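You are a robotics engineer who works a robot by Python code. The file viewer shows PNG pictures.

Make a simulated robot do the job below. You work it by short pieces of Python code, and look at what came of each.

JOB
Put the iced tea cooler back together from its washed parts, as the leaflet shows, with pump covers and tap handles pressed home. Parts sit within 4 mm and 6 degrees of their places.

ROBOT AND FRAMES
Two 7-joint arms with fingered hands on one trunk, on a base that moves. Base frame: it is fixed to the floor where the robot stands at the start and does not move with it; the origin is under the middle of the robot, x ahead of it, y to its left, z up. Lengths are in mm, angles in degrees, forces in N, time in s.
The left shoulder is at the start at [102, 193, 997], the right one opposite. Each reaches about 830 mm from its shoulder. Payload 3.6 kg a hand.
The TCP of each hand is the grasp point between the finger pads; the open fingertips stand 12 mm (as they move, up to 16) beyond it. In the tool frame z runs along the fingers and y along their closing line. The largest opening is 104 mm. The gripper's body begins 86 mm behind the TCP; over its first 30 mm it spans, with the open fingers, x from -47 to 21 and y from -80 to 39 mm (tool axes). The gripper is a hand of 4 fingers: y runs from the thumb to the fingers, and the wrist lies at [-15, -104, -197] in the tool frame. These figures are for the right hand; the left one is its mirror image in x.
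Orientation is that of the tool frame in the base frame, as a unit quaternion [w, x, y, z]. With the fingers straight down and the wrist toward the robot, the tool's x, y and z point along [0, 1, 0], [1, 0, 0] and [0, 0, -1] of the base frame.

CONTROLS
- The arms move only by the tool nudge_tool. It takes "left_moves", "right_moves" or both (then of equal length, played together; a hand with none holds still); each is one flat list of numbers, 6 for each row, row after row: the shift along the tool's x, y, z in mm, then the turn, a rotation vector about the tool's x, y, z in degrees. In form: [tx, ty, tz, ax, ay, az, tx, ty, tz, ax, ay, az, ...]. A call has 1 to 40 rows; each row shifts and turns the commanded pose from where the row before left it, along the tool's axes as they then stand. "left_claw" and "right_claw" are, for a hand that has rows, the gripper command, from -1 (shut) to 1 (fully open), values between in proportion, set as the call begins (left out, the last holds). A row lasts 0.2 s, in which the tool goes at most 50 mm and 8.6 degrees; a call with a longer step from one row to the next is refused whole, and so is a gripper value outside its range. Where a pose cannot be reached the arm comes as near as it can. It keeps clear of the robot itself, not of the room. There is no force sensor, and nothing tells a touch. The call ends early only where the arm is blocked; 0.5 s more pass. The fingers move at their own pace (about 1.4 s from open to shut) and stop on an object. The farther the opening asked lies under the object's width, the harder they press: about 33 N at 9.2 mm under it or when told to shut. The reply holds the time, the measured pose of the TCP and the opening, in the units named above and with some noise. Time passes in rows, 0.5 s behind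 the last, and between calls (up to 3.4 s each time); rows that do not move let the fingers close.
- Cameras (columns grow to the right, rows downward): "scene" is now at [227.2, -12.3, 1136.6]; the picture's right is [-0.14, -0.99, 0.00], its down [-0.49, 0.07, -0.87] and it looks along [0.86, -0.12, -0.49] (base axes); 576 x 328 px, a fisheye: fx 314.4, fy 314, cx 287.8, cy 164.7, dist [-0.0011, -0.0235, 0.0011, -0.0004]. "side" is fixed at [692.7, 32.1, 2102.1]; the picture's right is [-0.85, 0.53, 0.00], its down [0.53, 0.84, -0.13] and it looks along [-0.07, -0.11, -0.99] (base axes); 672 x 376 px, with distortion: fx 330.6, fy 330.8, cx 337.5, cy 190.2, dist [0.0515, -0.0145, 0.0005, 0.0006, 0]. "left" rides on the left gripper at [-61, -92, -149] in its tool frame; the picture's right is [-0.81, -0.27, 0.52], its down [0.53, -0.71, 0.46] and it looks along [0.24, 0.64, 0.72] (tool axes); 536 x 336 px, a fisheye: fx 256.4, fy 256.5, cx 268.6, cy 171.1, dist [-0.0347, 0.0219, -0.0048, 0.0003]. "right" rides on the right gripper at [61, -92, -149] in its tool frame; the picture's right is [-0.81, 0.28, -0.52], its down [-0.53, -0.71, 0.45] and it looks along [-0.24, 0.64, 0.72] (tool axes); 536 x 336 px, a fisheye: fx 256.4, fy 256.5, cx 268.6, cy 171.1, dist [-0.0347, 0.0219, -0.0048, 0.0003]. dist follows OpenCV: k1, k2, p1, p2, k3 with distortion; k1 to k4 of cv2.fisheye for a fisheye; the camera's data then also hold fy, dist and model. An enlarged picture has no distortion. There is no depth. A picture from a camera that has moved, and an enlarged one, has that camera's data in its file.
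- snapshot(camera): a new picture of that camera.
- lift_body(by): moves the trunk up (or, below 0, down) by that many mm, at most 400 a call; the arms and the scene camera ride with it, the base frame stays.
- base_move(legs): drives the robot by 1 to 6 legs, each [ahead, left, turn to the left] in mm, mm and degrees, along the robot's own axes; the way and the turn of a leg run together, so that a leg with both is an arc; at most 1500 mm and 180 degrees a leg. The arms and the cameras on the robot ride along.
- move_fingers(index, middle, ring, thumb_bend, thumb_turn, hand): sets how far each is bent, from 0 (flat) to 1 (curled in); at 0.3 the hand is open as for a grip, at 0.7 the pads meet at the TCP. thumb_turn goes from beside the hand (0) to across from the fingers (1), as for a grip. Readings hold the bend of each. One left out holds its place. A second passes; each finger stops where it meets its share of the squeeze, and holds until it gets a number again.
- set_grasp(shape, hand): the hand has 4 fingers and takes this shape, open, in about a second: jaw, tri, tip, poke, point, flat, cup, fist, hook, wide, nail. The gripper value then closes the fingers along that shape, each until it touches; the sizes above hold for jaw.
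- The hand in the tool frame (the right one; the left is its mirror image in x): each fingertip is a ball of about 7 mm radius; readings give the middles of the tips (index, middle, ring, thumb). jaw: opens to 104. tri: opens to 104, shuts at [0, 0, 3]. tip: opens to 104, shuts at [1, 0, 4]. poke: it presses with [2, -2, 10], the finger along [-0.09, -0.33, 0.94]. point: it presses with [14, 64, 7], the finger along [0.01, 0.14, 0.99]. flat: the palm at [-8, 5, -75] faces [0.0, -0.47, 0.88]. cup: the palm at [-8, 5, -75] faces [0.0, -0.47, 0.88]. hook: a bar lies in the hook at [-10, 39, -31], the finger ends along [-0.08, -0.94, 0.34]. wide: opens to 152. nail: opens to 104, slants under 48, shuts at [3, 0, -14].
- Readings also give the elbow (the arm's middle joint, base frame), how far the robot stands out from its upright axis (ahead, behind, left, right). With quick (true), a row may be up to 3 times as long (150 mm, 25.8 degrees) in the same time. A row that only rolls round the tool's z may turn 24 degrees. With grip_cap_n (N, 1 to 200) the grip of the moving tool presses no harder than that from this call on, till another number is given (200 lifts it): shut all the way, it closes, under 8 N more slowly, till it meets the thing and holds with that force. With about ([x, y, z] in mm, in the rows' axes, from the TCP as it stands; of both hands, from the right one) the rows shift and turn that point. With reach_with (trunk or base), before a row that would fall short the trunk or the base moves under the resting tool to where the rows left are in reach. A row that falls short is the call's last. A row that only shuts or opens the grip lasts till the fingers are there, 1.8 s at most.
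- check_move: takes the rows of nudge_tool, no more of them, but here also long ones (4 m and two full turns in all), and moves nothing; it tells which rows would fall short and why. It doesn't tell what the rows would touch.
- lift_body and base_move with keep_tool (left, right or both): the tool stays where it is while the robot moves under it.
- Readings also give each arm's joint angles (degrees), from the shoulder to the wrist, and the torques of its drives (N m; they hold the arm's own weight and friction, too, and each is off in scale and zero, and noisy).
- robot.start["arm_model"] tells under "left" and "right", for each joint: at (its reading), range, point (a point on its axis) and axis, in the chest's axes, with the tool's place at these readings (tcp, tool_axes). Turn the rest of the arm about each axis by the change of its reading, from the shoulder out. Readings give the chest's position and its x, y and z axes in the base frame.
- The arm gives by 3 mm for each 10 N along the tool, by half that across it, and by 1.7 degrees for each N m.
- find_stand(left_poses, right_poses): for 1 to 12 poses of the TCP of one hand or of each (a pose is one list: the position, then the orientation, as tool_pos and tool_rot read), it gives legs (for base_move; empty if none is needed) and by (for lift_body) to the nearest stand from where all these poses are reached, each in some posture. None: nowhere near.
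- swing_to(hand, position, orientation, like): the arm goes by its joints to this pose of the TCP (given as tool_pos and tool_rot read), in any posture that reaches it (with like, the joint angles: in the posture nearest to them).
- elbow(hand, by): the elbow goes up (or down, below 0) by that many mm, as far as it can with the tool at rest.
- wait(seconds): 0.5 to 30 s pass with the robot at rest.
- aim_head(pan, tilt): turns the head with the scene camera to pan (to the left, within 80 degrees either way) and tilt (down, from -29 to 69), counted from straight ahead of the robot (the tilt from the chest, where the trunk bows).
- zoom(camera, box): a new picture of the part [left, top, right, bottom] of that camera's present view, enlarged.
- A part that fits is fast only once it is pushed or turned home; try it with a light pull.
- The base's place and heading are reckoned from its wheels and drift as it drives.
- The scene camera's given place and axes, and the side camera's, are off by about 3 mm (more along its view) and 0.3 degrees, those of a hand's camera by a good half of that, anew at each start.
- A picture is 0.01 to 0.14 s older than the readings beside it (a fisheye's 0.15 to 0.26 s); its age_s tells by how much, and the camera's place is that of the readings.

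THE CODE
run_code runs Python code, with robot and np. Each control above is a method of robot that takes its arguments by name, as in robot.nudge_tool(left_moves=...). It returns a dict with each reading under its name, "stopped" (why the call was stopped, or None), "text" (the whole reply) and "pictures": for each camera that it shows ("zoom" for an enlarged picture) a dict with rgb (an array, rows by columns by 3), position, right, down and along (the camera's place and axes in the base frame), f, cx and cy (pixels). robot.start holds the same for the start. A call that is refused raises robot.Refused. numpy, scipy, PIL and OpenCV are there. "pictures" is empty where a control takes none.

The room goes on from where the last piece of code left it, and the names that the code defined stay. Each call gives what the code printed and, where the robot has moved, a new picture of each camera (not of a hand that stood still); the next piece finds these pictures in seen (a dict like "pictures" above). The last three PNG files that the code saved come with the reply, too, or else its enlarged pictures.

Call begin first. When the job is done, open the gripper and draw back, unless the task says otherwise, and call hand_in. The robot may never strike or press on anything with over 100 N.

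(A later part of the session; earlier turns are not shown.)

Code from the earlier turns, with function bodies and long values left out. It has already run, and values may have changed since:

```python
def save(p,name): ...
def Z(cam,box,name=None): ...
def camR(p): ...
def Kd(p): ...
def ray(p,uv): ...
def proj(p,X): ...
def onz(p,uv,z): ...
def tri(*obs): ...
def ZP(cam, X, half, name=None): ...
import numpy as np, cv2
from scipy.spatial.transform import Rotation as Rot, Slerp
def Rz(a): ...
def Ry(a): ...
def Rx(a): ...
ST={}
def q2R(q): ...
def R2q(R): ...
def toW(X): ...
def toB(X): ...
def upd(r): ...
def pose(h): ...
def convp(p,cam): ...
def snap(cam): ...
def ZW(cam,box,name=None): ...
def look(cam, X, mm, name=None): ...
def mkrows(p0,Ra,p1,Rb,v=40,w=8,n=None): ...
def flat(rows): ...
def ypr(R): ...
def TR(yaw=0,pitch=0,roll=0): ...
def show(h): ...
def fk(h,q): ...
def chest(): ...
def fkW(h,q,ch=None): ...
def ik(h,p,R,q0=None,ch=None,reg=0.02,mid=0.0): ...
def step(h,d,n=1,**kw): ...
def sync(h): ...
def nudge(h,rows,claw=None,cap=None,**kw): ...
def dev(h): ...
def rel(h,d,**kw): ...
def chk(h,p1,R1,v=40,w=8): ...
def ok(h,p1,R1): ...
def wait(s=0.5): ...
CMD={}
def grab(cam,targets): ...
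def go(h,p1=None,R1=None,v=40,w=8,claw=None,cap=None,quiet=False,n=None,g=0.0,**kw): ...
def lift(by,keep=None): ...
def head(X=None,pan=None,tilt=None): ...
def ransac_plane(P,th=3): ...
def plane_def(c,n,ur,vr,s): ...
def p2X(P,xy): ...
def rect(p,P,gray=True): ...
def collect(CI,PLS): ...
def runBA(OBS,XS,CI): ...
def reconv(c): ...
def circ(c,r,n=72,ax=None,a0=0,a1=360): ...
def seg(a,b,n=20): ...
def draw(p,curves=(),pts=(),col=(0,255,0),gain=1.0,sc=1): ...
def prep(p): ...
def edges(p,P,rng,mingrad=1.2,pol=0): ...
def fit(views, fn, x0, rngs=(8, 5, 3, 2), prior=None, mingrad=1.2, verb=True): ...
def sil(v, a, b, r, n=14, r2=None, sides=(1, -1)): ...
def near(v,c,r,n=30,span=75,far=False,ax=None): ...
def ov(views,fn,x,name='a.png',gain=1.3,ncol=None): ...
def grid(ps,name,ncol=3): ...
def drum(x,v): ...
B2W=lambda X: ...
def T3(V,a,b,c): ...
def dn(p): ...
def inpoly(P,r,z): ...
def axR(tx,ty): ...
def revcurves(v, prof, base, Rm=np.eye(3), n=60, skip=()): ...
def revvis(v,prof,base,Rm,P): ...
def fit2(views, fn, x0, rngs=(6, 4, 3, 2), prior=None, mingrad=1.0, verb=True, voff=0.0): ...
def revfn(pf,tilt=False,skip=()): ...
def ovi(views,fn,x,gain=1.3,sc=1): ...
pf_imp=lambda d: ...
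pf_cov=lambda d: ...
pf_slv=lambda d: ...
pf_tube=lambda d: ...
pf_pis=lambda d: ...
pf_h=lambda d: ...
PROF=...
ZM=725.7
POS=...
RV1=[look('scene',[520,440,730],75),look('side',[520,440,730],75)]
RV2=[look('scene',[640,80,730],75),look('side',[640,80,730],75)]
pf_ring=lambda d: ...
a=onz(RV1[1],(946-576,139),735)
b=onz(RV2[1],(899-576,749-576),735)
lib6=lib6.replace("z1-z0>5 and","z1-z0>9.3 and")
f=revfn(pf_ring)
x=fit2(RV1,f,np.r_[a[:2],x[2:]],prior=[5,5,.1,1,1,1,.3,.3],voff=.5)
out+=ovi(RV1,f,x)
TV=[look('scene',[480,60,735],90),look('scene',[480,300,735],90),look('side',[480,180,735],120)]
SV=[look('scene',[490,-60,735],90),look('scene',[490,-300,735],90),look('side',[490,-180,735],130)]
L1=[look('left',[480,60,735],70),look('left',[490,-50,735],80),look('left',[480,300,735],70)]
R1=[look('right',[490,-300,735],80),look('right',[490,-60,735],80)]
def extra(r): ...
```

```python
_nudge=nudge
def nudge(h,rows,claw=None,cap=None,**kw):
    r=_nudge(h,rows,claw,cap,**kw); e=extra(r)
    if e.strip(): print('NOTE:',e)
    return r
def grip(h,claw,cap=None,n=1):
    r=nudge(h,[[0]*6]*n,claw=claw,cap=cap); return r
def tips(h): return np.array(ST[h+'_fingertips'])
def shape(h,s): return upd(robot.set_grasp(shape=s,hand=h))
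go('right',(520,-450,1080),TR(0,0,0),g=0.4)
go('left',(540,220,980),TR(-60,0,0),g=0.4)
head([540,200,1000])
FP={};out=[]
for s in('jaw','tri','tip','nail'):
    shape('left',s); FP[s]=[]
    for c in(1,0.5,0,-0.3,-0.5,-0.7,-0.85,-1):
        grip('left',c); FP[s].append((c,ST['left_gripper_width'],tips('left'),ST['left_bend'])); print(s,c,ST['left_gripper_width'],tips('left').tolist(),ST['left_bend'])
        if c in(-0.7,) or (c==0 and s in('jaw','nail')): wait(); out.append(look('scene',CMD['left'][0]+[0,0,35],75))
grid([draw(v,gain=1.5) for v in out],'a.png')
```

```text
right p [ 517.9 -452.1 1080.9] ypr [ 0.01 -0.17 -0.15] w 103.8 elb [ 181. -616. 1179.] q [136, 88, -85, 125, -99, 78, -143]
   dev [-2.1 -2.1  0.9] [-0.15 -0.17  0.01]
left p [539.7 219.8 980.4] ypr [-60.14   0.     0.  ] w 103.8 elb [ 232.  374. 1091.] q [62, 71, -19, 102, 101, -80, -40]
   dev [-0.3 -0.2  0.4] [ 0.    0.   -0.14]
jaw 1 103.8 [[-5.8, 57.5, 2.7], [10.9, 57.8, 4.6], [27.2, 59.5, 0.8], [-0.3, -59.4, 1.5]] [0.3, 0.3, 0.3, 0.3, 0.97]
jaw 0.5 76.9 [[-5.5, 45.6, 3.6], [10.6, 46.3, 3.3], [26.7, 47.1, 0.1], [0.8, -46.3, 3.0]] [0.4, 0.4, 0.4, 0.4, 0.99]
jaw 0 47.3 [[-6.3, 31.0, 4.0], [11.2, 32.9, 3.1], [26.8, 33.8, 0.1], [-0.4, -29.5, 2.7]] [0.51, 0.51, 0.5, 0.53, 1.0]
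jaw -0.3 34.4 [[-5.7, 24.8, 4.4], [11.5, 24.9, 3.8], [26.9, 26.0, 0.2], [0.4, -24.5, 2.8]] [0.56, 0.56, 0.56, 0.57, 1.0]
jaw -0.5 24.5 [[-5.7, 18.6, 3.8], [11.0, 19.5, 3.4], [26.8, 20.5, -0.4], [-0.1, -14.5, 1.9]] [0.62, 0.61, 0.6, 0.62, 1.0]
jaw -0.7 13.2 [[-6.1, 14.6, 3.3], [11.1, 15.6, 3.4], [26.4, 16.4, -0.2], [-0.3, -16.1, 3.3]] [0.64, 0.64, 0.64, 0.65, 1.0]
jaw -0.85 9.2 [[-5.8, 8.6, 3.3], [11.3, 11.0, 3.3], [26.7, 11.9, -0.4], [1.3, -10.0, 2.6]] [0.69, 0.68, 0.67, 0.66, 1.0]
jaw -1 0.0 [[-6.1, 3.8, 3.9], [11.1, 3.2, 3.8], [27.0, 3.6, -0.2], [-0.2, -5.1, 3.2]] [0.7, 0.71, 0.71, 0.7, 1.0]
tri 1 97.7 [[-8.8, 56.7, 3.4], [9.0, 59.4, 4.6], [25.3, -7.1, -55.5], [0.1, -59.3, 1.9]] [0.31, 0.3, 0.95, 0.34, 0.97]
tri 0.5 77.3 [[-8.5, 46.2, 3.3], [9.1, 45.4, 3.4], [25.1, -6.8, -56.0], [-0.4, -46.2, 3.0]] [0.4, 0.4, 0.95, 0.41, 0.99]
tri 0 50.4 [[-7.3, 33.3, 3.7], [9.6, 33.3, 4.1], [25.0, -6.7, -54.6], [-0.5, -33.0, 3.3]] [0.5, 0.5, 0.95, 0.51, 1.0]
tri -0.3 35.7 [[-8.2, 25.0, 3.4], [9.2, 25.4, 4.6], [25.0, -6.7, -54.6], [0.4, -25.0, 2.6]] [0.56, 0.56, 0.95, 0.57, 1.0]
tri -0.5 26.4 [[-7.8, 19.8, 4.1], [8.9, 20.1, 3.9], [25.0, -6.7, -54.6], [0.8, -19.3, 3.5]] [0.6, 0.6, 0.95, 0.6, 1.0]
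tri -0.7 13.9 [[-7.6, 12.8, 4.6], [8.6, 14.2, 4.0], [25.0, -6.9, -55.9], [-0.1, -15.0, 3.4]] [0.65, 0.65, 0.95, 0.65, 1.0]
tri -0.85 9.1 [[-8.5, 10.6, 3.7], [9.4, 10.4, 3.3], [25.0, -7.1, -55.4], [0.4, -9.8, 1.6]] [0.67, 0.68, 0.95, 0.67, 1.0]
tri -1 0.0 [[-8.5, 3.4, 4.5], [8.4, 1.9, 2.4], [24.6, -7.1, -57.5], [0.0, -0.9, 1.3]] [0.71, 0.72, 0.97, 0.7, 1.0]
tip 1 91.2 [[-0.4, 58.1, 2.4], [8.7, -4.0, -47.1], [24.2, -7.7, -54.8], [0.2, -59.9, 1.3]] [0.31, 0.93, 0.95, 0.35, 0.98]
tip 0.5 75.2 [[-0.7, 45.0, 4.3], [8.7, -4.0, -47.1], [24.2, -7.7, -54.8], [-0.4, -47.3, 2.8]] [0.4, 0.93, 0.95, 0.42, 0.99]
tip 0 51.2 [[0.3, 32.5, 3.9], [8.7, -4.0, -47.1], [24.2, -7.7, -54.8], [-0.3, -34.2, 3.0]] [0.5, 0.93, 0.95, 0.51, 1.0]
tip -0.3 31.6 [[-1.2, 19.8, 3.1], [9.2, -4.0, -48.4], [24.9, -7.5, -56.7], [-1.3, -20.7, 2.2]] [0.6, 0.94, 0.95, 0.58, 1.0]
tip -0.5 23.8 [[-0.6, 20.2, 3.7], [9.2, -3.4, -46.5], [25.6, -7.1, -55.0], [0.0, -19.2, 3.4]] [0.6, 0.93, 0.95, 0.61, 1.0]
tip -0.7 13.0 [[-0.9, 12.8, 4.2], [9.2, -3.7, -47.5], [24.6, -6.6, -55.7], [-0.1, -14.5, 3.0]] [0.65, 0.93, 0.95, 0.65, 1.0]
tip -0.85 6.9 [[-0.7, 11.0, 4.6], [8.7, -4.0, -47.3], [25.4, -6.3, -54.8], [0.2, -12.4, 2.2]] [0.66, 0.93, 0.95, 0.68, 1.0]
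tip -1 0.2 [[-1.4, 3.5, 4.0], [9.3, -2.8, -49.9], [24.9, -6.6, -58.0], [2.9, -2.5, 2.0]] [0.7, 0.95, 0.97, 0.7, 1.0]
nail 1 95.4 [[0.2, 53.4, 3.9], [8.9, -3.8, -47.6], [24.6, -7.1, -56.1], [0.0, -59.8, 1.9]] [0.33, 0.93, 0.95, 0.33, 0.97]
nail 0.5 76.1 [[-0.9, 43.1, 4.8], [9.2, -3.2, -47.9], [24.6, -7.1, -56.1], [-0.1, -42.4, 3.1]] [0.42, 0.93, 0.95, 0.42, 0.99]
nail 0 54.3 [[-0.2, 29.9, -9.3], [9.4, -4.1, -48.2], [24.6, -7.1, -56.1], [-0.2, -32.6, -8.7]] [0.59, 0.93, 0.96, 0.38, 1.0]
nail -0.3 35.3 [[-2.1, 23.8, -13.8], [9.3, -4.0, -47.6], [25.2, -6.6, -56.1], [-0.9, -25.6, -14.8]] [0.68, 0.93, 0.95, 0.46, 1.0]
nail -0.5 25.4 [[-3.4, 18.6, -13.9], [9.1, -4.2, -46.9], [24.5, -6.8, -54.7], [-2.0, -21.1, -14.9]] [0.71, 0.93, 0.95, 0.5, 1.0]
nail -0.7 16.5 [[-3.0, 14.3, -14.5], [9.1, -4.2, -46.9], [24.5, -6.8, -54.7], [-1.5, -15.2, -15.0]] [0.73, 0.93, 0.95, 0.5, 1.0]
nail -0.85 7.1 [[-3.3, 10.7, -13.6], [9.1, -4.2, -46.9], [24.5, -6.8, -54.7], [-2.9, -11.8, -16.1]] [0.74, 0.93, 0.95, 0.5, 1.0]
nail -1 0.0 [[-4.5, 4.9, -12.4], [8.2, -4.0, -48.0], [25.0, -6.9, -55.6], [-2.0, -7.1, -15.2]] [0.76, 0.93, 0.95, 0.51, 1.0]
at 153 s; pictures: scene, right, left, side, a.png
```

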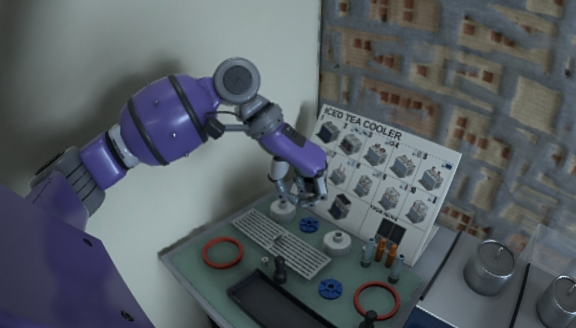

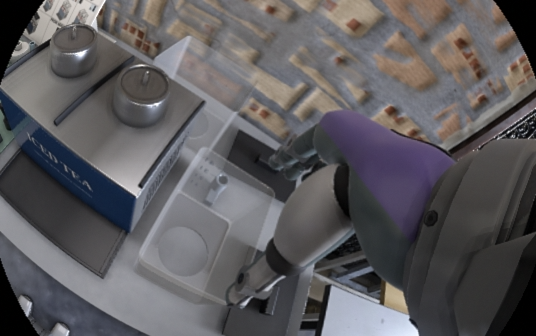

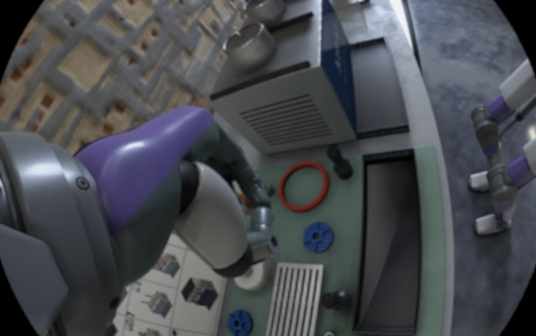

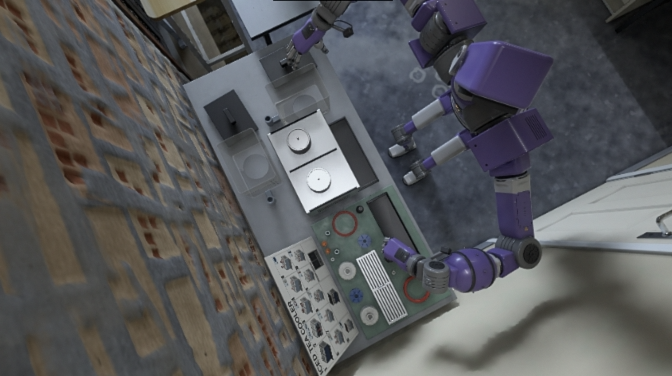

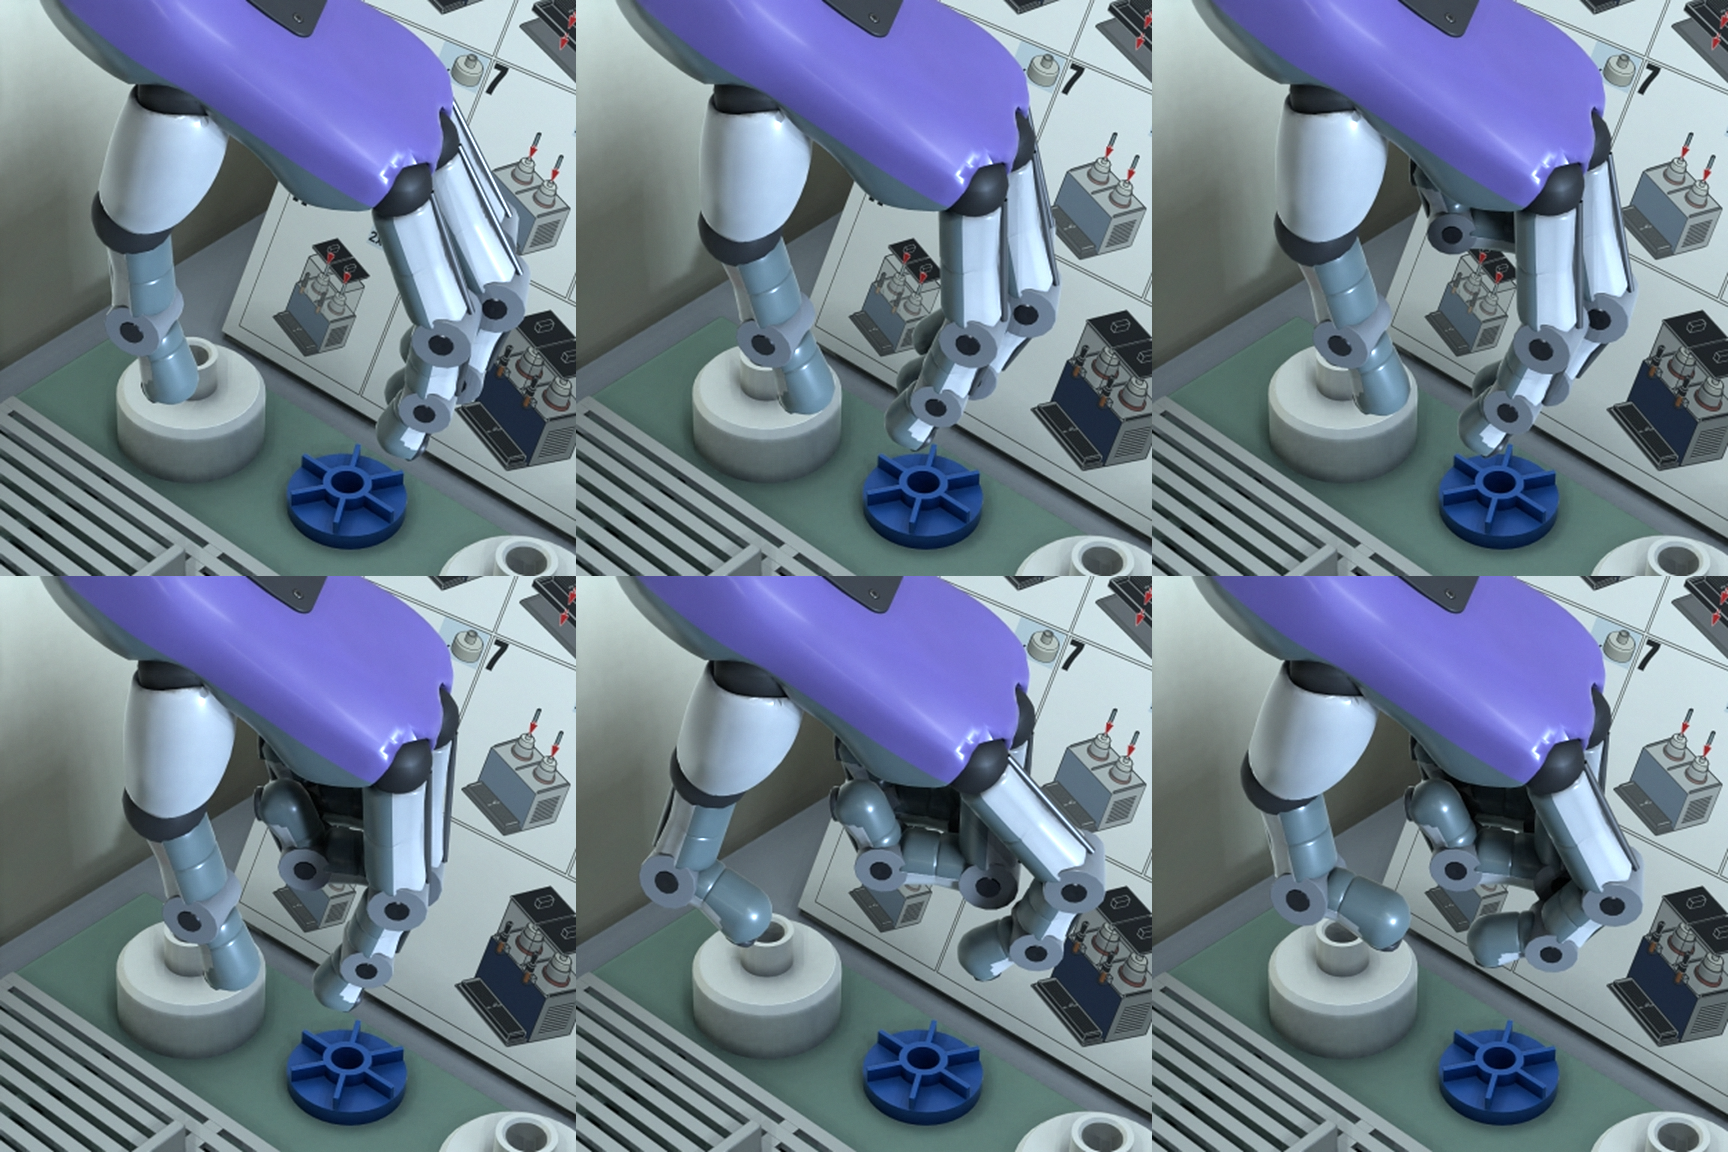

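```python
def wirefn(W,dims=None):
    # W: list of (a,b) segments in the part's frame, or a function of dims; x = pos(3), rotvec deg(3)
    def fn(x,v,vis):
        Rm=Rot.from_rotvec(x[3:6],degrees=True).as_matrix(); S=W(x[6:]) if callable(W) else W
        return [(seg(a,b,max(8,n))@Rm.T+x[:3],None) for a,b,n in S]
    return fn
def rectW(a,b,z,m=5,n=(16,50)):
    return [((-a,-b+m,z),(-a,b-m,z),n[1]),((a,-b+m,z),(a,b-m,z),n[1]),((-a+m,-b,z),(a-m,-b,z),n[0]),((-a+m,b,z),(a-m,b,z),n[0])]
shape('left','jaw')
print(chk('left',(432,172,860),TR(0.45)))
go('left',(500,200,920),TR(0.45),g=.3,claw=-0.4)
go('left',(432,172,830),TR(0.45),g=.3)
head([470,100,750])
V=[look('scene',[476,176,745],170),look('left',[476,100,745],100),look('side',[476,176,745],150)]
trayW=rectW(46,145,26)
f=wirefn(trayW); x=np.array([476.3,176.5,ZM,0,0,.45]); grid(ovi(V,f,x,2),'a.png')
```

```text
left hand would fall short: row 8 (row 8: joint 4 at its end (1 is at the shoulder); short by 8.0 mm and 3.0 degrees; the last pose is in reach with the trunk moved by 50.0 mm; with reach_with the robot looks for a place from which the rows are in reach)
left fingertips at the last pose, as now bent (base frame): [[500.0, 117.0, 856.0], [502.0, 133.0, 856.0], [504.0, 149.0, 858.0], [391.0, 131.0, 858.0]]
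left p [500.4 199.1 918.4] ypr [0.42 0.08 0.08] w 32.6 elb [ 174.  394. 1160.] q [38, 90, -21, 135, 51, -59, 56]
   dev [ 0.4 -0.9 -1.6] [ 0.08  0.09 -0.03]
left p [430.  172.3 829.6] ypr [ 0.5  -0.07  0.25] w 33.0 elb [ 169.  398. 1150.] q [26, 90, -35, 143, 19, -54, 79]
   dev [-2.   0.3 -0.4] [ 0.25 -0.07  0.05]
at 159 s; pictures: scene, left, side, a.png
```

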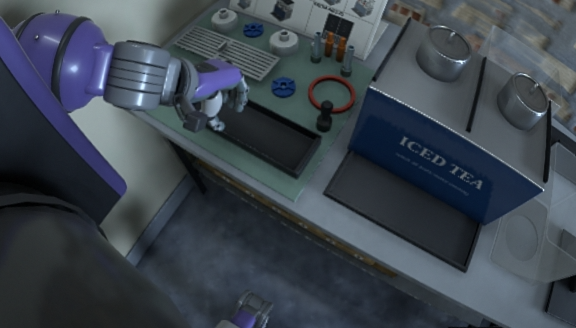

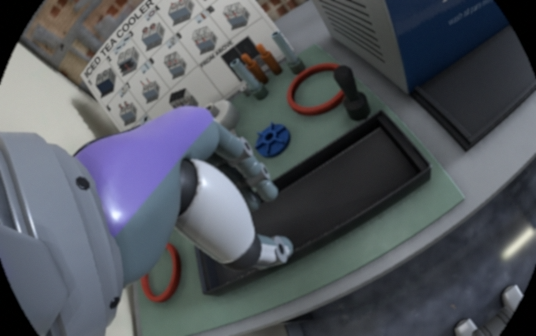

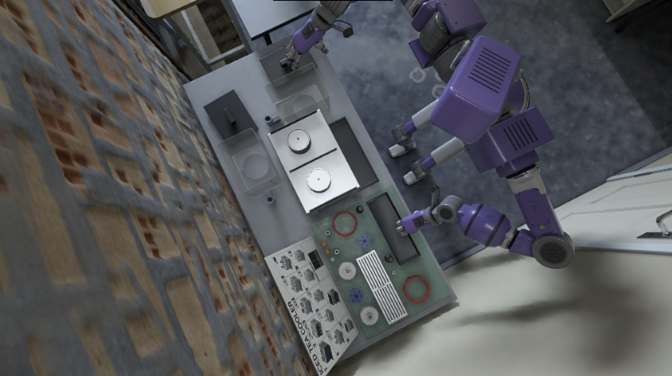

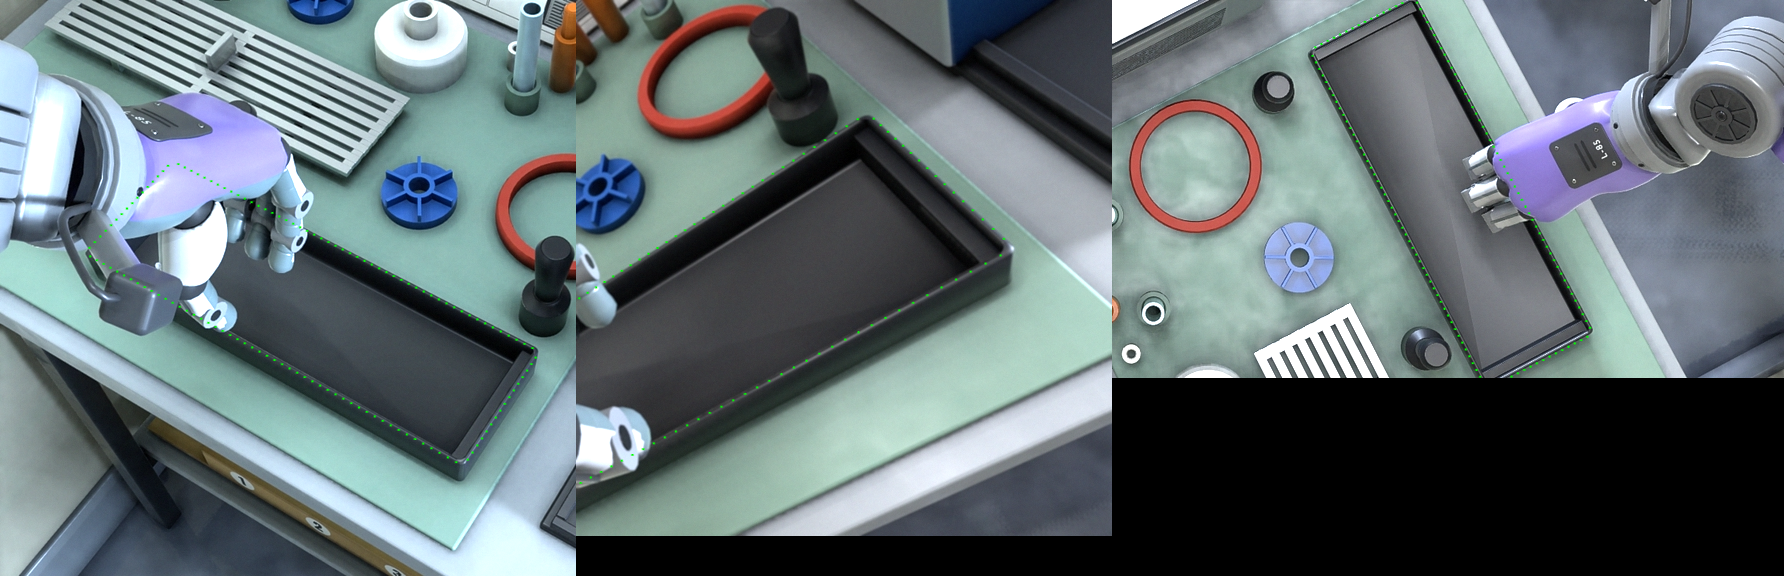

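```python
def pathrows(h,wps,v=40,w=8):
    p,R=CMD[h]; rows=[]
    for q,Q in wps:
        Q=R if Q is None else Q; rows+=mkrows(p,R,np.array(q,float),Q,v,w); p,R=np.array(q,float),Q
    return rows
def chkp(h,wps): return robot.check_move(**{h+'_moves':flat(pathrows(h,wps,45,8.4))})['text'].split('\n')[0]
Rt=TR(0.45)
print(chkp('left',[((431.8,172,744.5),Rt),((431.8,172,775),Rt),((436,-185,775),Rt),((445,-185,749),Rt)]))
go('left',(431.8,172,770),Rt,v=30)
go('left',(431.8,172,744.5),Rt,v=10)
grip('left',-1,cap=200); print(ST['left_gripper_width'],tips('left'),dev('left'))
rel('left',(0,0,14),v=4); wait()
print(ST['left_gripper_width'],tips('left'))
V=[look('scene',[476,176,745],170),look('left',[476,100,745],100),look('side',[476,176,745],150)]
x=np.array([476.3,176.5,ZM+14,0,0,.45]); grid(ovi(V,f,x,2),'a.png')
```

```text
every row is in reach
left p [430.3 171.9 770.9] ypr [0.42 0.25 0.07] w 33.0 elb [ 162.  388. 1093.] q [22, 80, -38, 134, 10, -53, 76]
   dev [-1.5 -0.1  0.9] [ 0.07  0.25 -0.03]
left p [432.4 172.2 745.9] ypr [ 0.42 -0.09 -0.24] w 33.0 elb [ 162.  385. 1075.] q [23, 77, -42, 130, 6, -50, 76]
   dev [0.6 0.2 1.4] [-0.24 -0.09 -0.03]
0.0 [[-7.   5.8  3.9]
 [10.3  4.5  3.7]
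 [27.2  4.  -0.5]
 [-0.1 -4.6  3.3]] (array([0.59, 0.27, 1.7 ]), array([-0.24, -0.09, -0.03]))
left p [433.2 173.5 759.1] ypr [ 0.42 -0.09 -0.24] w 0.0 elb [ 160.  388. 1089.] q [24, 79, -42, 132, 8, -51, 77]
   dev [1.4 1.5 0.6] [-0.24 -0.09 -0.03]
0.0 [[-6.5  2.3  2.9]
 [13.2  1.2  2.8]
 [27.2  4.  -0.5]
 [ 1.7  9.2 -2.7]]
at 165 s; pictures: scene, left, side, a.png
```

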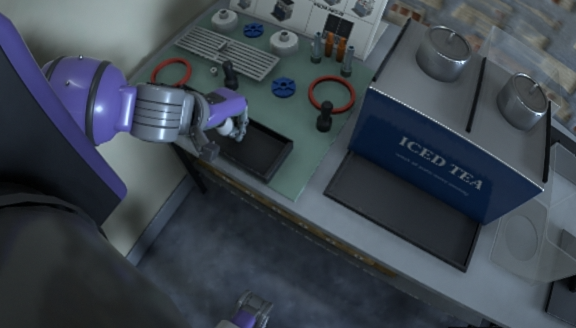

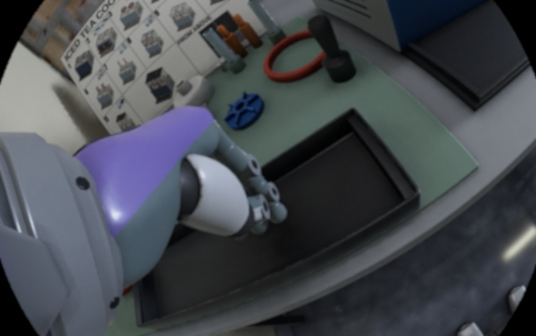

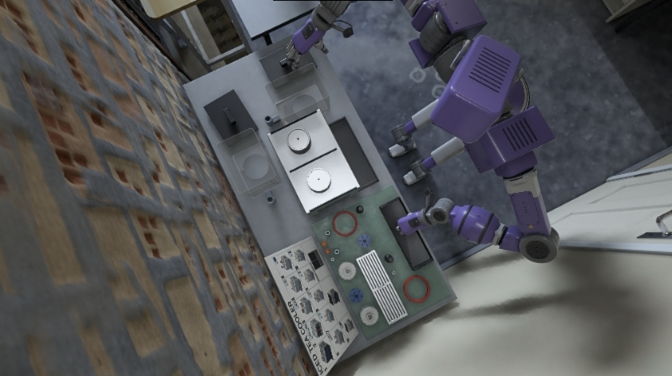

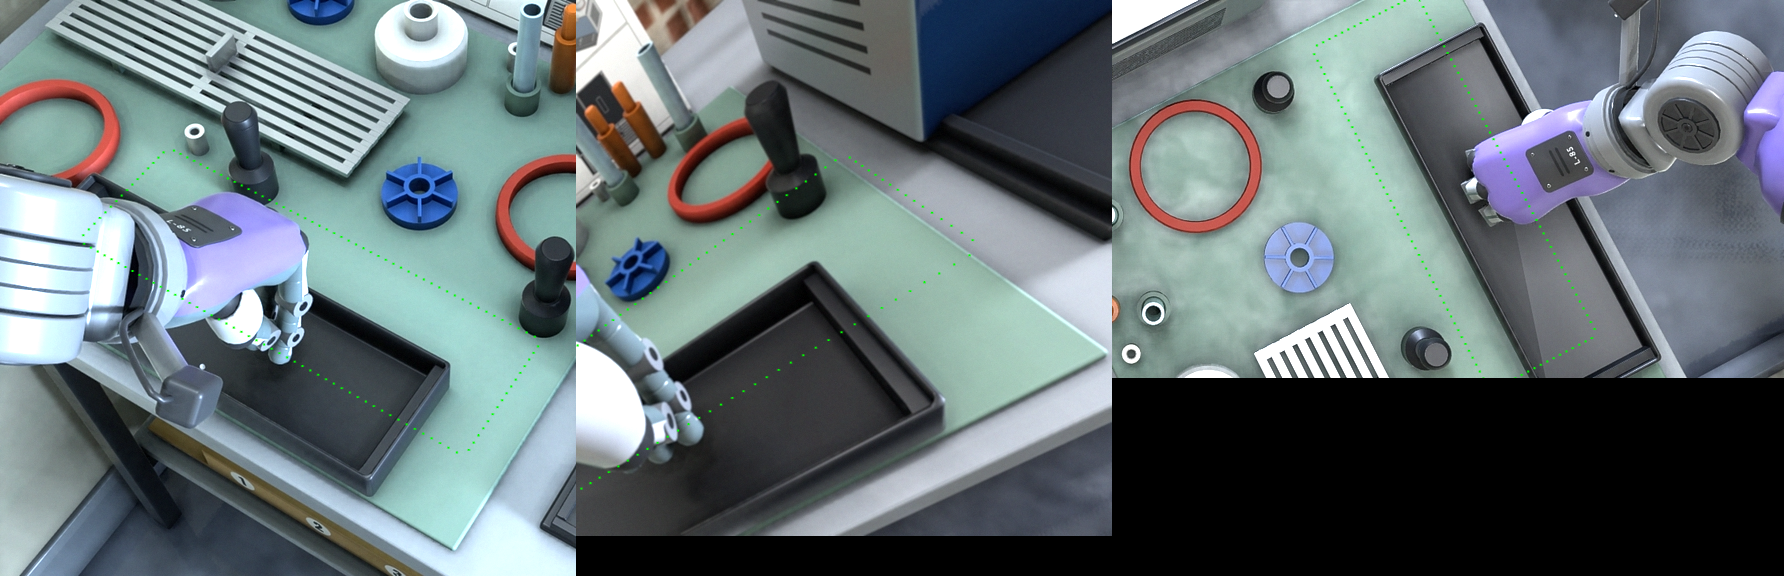

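```python
go('left',(440,180,800),Rt,v=10)
grip('left',0.0); print(tips('left'))
go('left',(470,200,870),Rt,v=30,g=.3); wait()
V=[look('scene',[440,210,745],190),look('left',[440,130,745],110),look('side',[440,210,745],180)]
grid([draw(v,gain=2) for v in V],'a.png')
```

```text
left p [439.9 179.5 799.9] ypr [ 0.42 -0.09 -0.24] w 0.0 elb [ 166.  393. 1125.] q [26, 85, -38, 136, 16, -51, 76]
   dev [-0.1 -0.5 -0.1] [-0.24 -0.09 -0.03]
[[ -6.   32.4   4. ]
 [ 10.7  33.3   4.1]
 [ 28.   34.4  -0.4]
 [ -0.3 -34.    3. ]]
left p [471.9 199.4 871.2] ypr [ 0.42 -0.09 -0.24] w 51.4 elb [ 171.  397. 1179.] q [33, 94, -31, 137, 36, -49, 69]
   dev [ 1.9 -0.6  1.2] [-0.24 -0.09 -0.03]
at 172 s; pictures: scene, left, side, a.png
```

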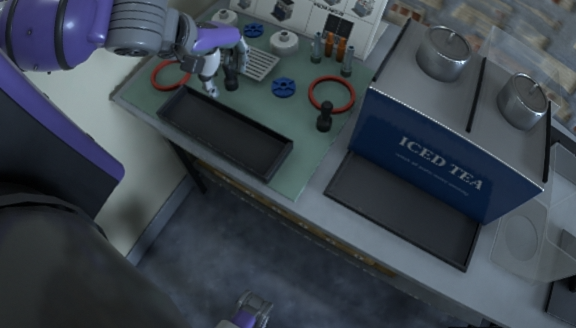

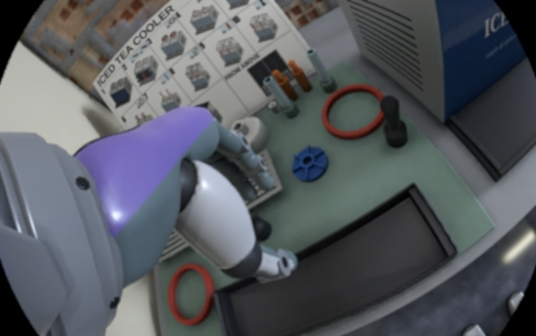

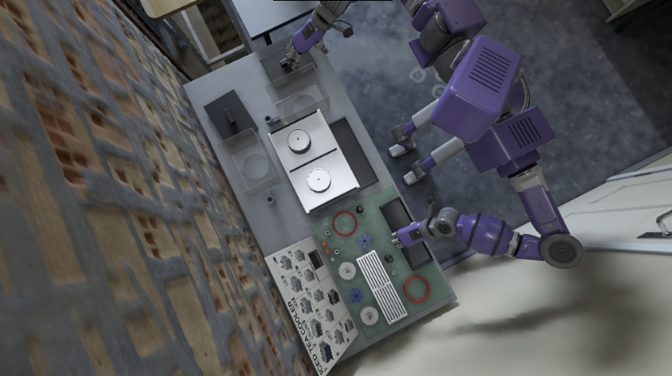

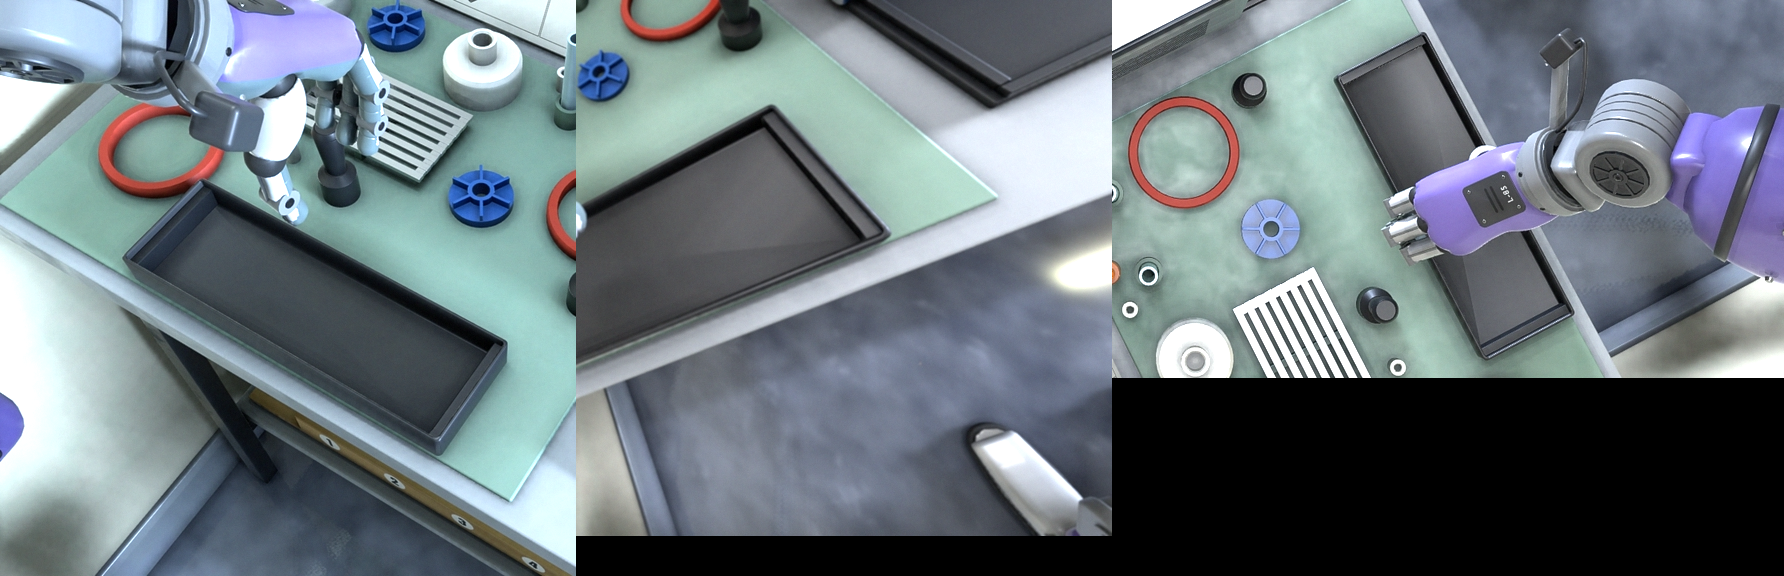

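```python
c=onz(V[2],[(1424-1112,32),(1335-1112,79),(1485-1112,359),(1574-1112,313)],751.7);print(c,c.mean(0))
yaw=np.degrees(np.arctan2((c[0,0]+c[1,0]-c[2,0]-c[3,0]),(c[2,1]+c[3,1]-c[0,1]-c[1,1])));print(yaw)
x=fit2([V[0],V[2]],f,[c[:,0].mean(),c[:,1].mean(),ZM,0,0,yaw],rngs=(3,2),prior=[3,3,.01,.01,.01,1]);xT=x
grid(ovi(V,f,x,2),'a.png')
print(chkp('left',[((xT[0],xT[1]-4,800),TR(xT[5])),((xT[0],xT[1]-4,742),None),((xT[0],xT[1]-4,775),None),((455,-185,775),Rt),((461,-185,752),Rt)]))
```

```text
[[393.4   73.09 751.7 ]
 [487.56  75.06 751.7 ]
 [483.06 360.21 751.7 ]
 [391.64 360.23 751.7 ]] [438.91 217.15 751.7 ]
0.626801442840401
fit [438.91 217.67 725.7    0.    -0.     0.33] ['scene 56/132', 'side 66/132'] []
every row is in reach
at 172 s; pictures: scene, side, a.png
```

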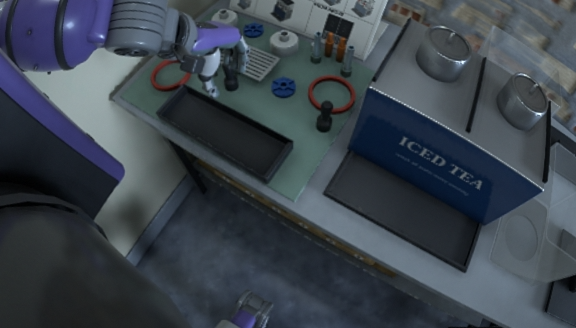

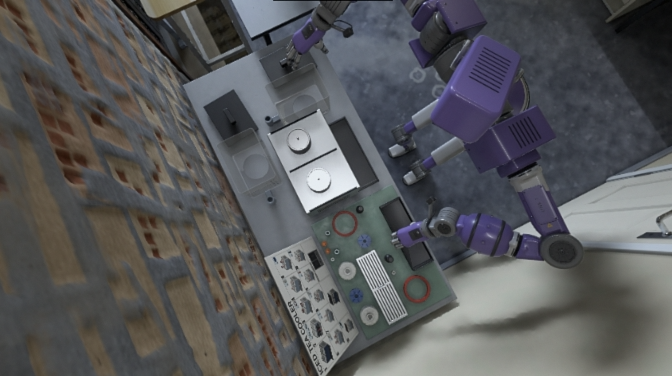

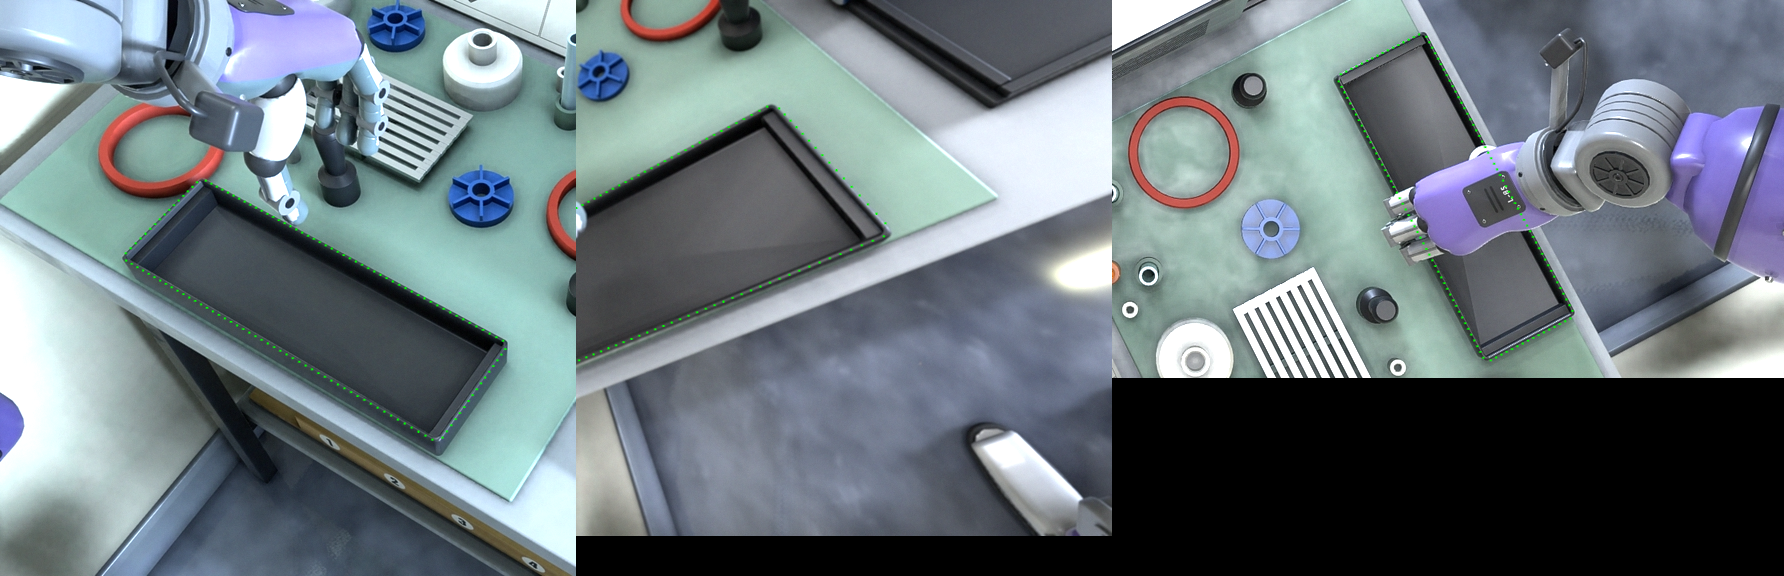

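```python
go('left',(439.3,213.5,810),Rt,v=30,claw=1,g=.3); grip('left',1); print(tips('left'))
go('left',(439.3,213.5,770),Rt,v=20); wait()
a=look('left',[439,213,750],90); b=look('scene',[439,213,750],90)
go('left',(439.3,213.5,741),Rt,v=6); wait()
print(tips('left'))
grid([a,b,look('scene',[439,213,750],90)],'a.png')
```

```text
left p [439.3 214.8 809.1] ypr [ 0.34 -0.25 -0.23] w 98.5 elb [ 169.  399. 1175.] q [28, 95, -42, 134, 15, -42, 82]
   dev [-0.   1.3 -0.9] [-0.23 -0.26 -0.11]
[[ -6.2  54.9   4.1]
 [ 10.   59.6   4.3]
 [ 27.9  59.8   0.5]
 [  0.1 -59.3   1.8]]
left p [439.2 213.4 770. ] ypr [0.42 0.17 0.15] w 98.0 elb [ 170.  397. 1132.] q [26, 87, -43, 129, 11, -42, 80]
   dev [-0.1 -0.1 -0. ] [ 0.15  0.17 -0.03]
left p [440.5 213.3 742.9] ypr [0.42 0.17 0.15] w 95.8 elb [ 164.  390. 1104.] q [25, 82, -44, 125, 8, -42, 78]
   dev [ 1.2 -0.2  1.9] [ 0.15  0.17 -0.03]
[[ -6.1  58.7   1.7]
 [ 10.   59.6   4.3]
 [ 27.9  59.8   0.5]
 [ -0.5 -59.3   0.8]]
at 178 s; pictures: scene, left, side, a.png
```

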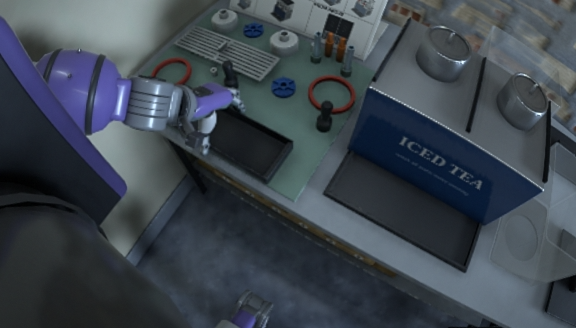

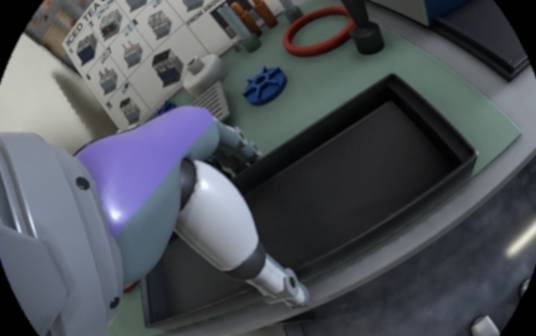

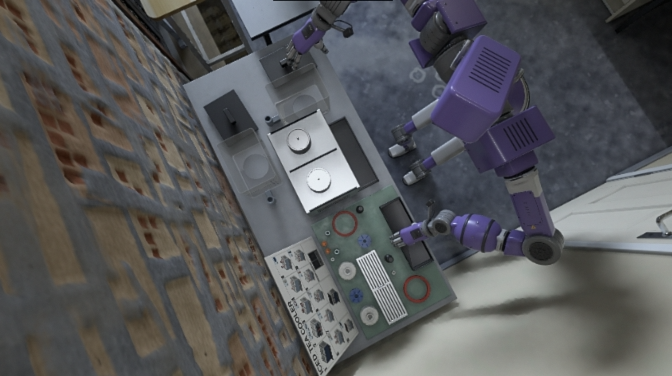

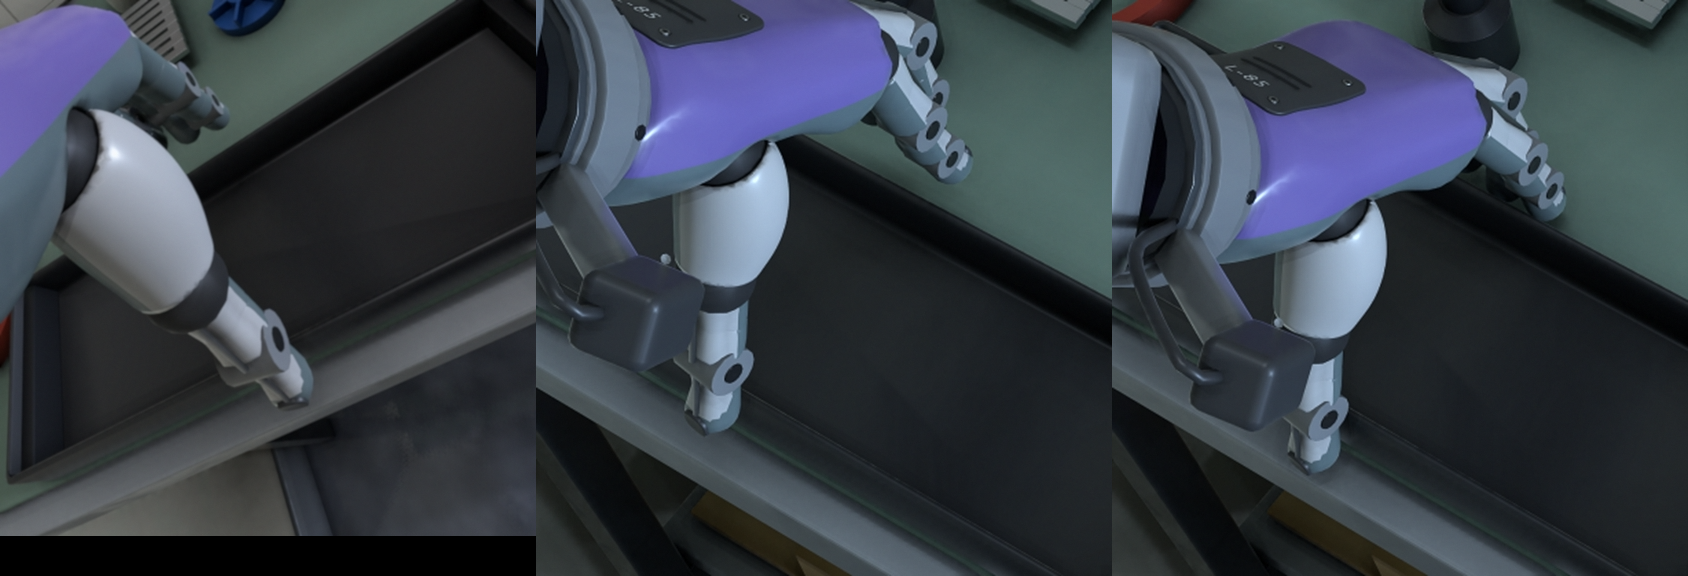

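```python
grip('left',0.5,cap=14); grip('left',0.5,n=2); print(ST['left_gripper_width'],tips('left'),dev('left'))
rel('left',(0,0,6),v=3); wait()
print(ST['left_gripper_width'],tips('left'))
V=[look('scene',[440,210,745],190),look('left',[440,130,745],110),look('side',[440,210,745],180)]
grid(ovi(V,f,xT+[0,0,6,0,0,0],2),'a.png')
```

```text
89.5 [[ -6.3  53.5   3.5]
 [ 10.7  53.    4.8]
 [ 27.2  52.1  -0.7]
 [ -0.8 -52.3   3.4]] (array([ 1.17, -0.4 ,  2.1 ]), array([ 0.08,  0.09, -0.11]))
left p [439.2 213.3 747. ] ypr [0.42 0.17 0.15] w 89.5 elb [ 163.  392. 1108.] q [25, 83, -44, 126, 9, -42, 79]
   dev [-0.1 -0.2 -0. ] [ 0.15  0.17 -0.03]
89.5 [[ -5.9  53.5   3.6]
 [ 10.7  53.    4.8]
 [ 27.2  52.1  -0.7]
 [ -0.8 -52.3   3.4]]
at 183 s; pictures: scene, left, side, a.png
```

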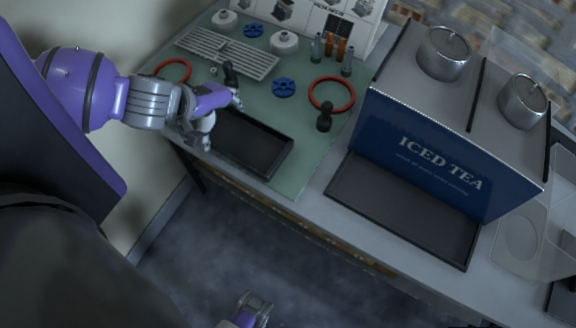

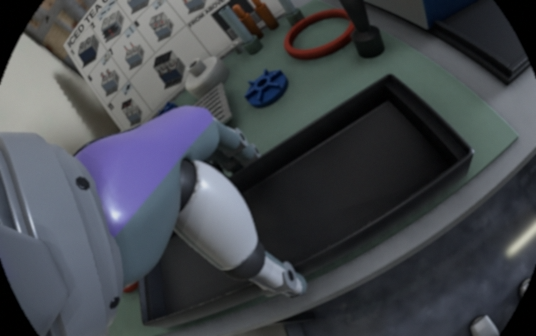

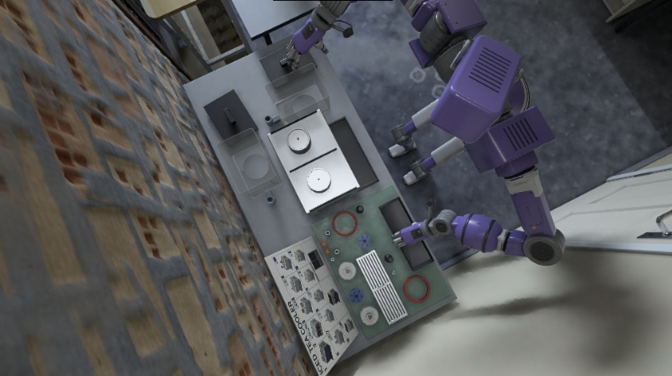

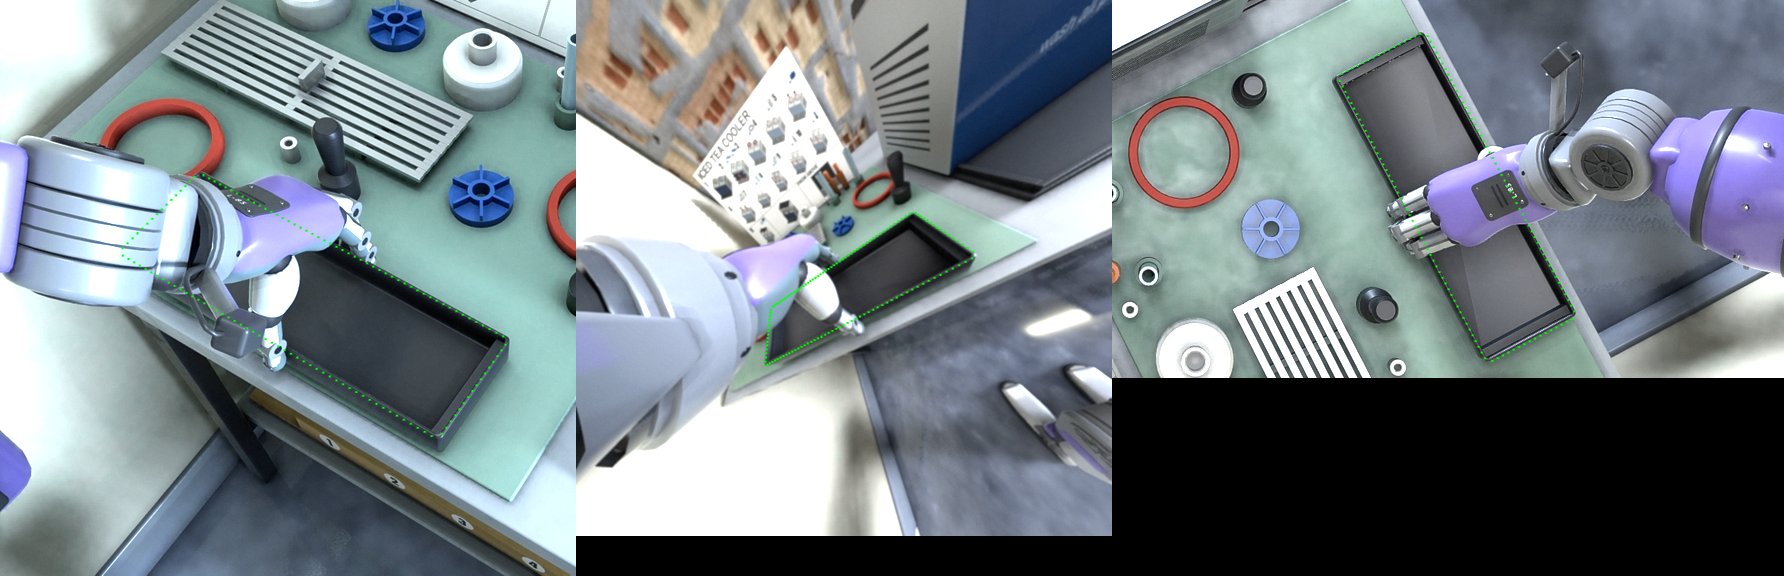

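```python
rel('left',(0,0,22),v=5); wait()
print(ST['left_gripper_width'],tips('left'))
V=[look('scene',[440,100,775],70),look('left',[440,85,775],55),look('left',[400,350,775],50)]
x=xT+[0,0,28,0,0,0]
grid(ovi(V,f,x,2),'a.png')
```

```text
left p [439.1 213.5 770.8] ypr [0.42 0.08 0.08] w 89.7 elb [ 164.  394. 1131.] q [26, 87, -43, 129, 12, -42, 79]
   dev [-0.2 -0.   1.8] [ 0.08  0.09 -0.03]
89.9 [[ -5.9  53.5   3.6]
 [ 11.   53.    5.1]
 [ 27.2  52.1  -0.7]
 [  0.5 -52.2   3. ]]
at 185 s; pictures: scene, left, side, a.png
```

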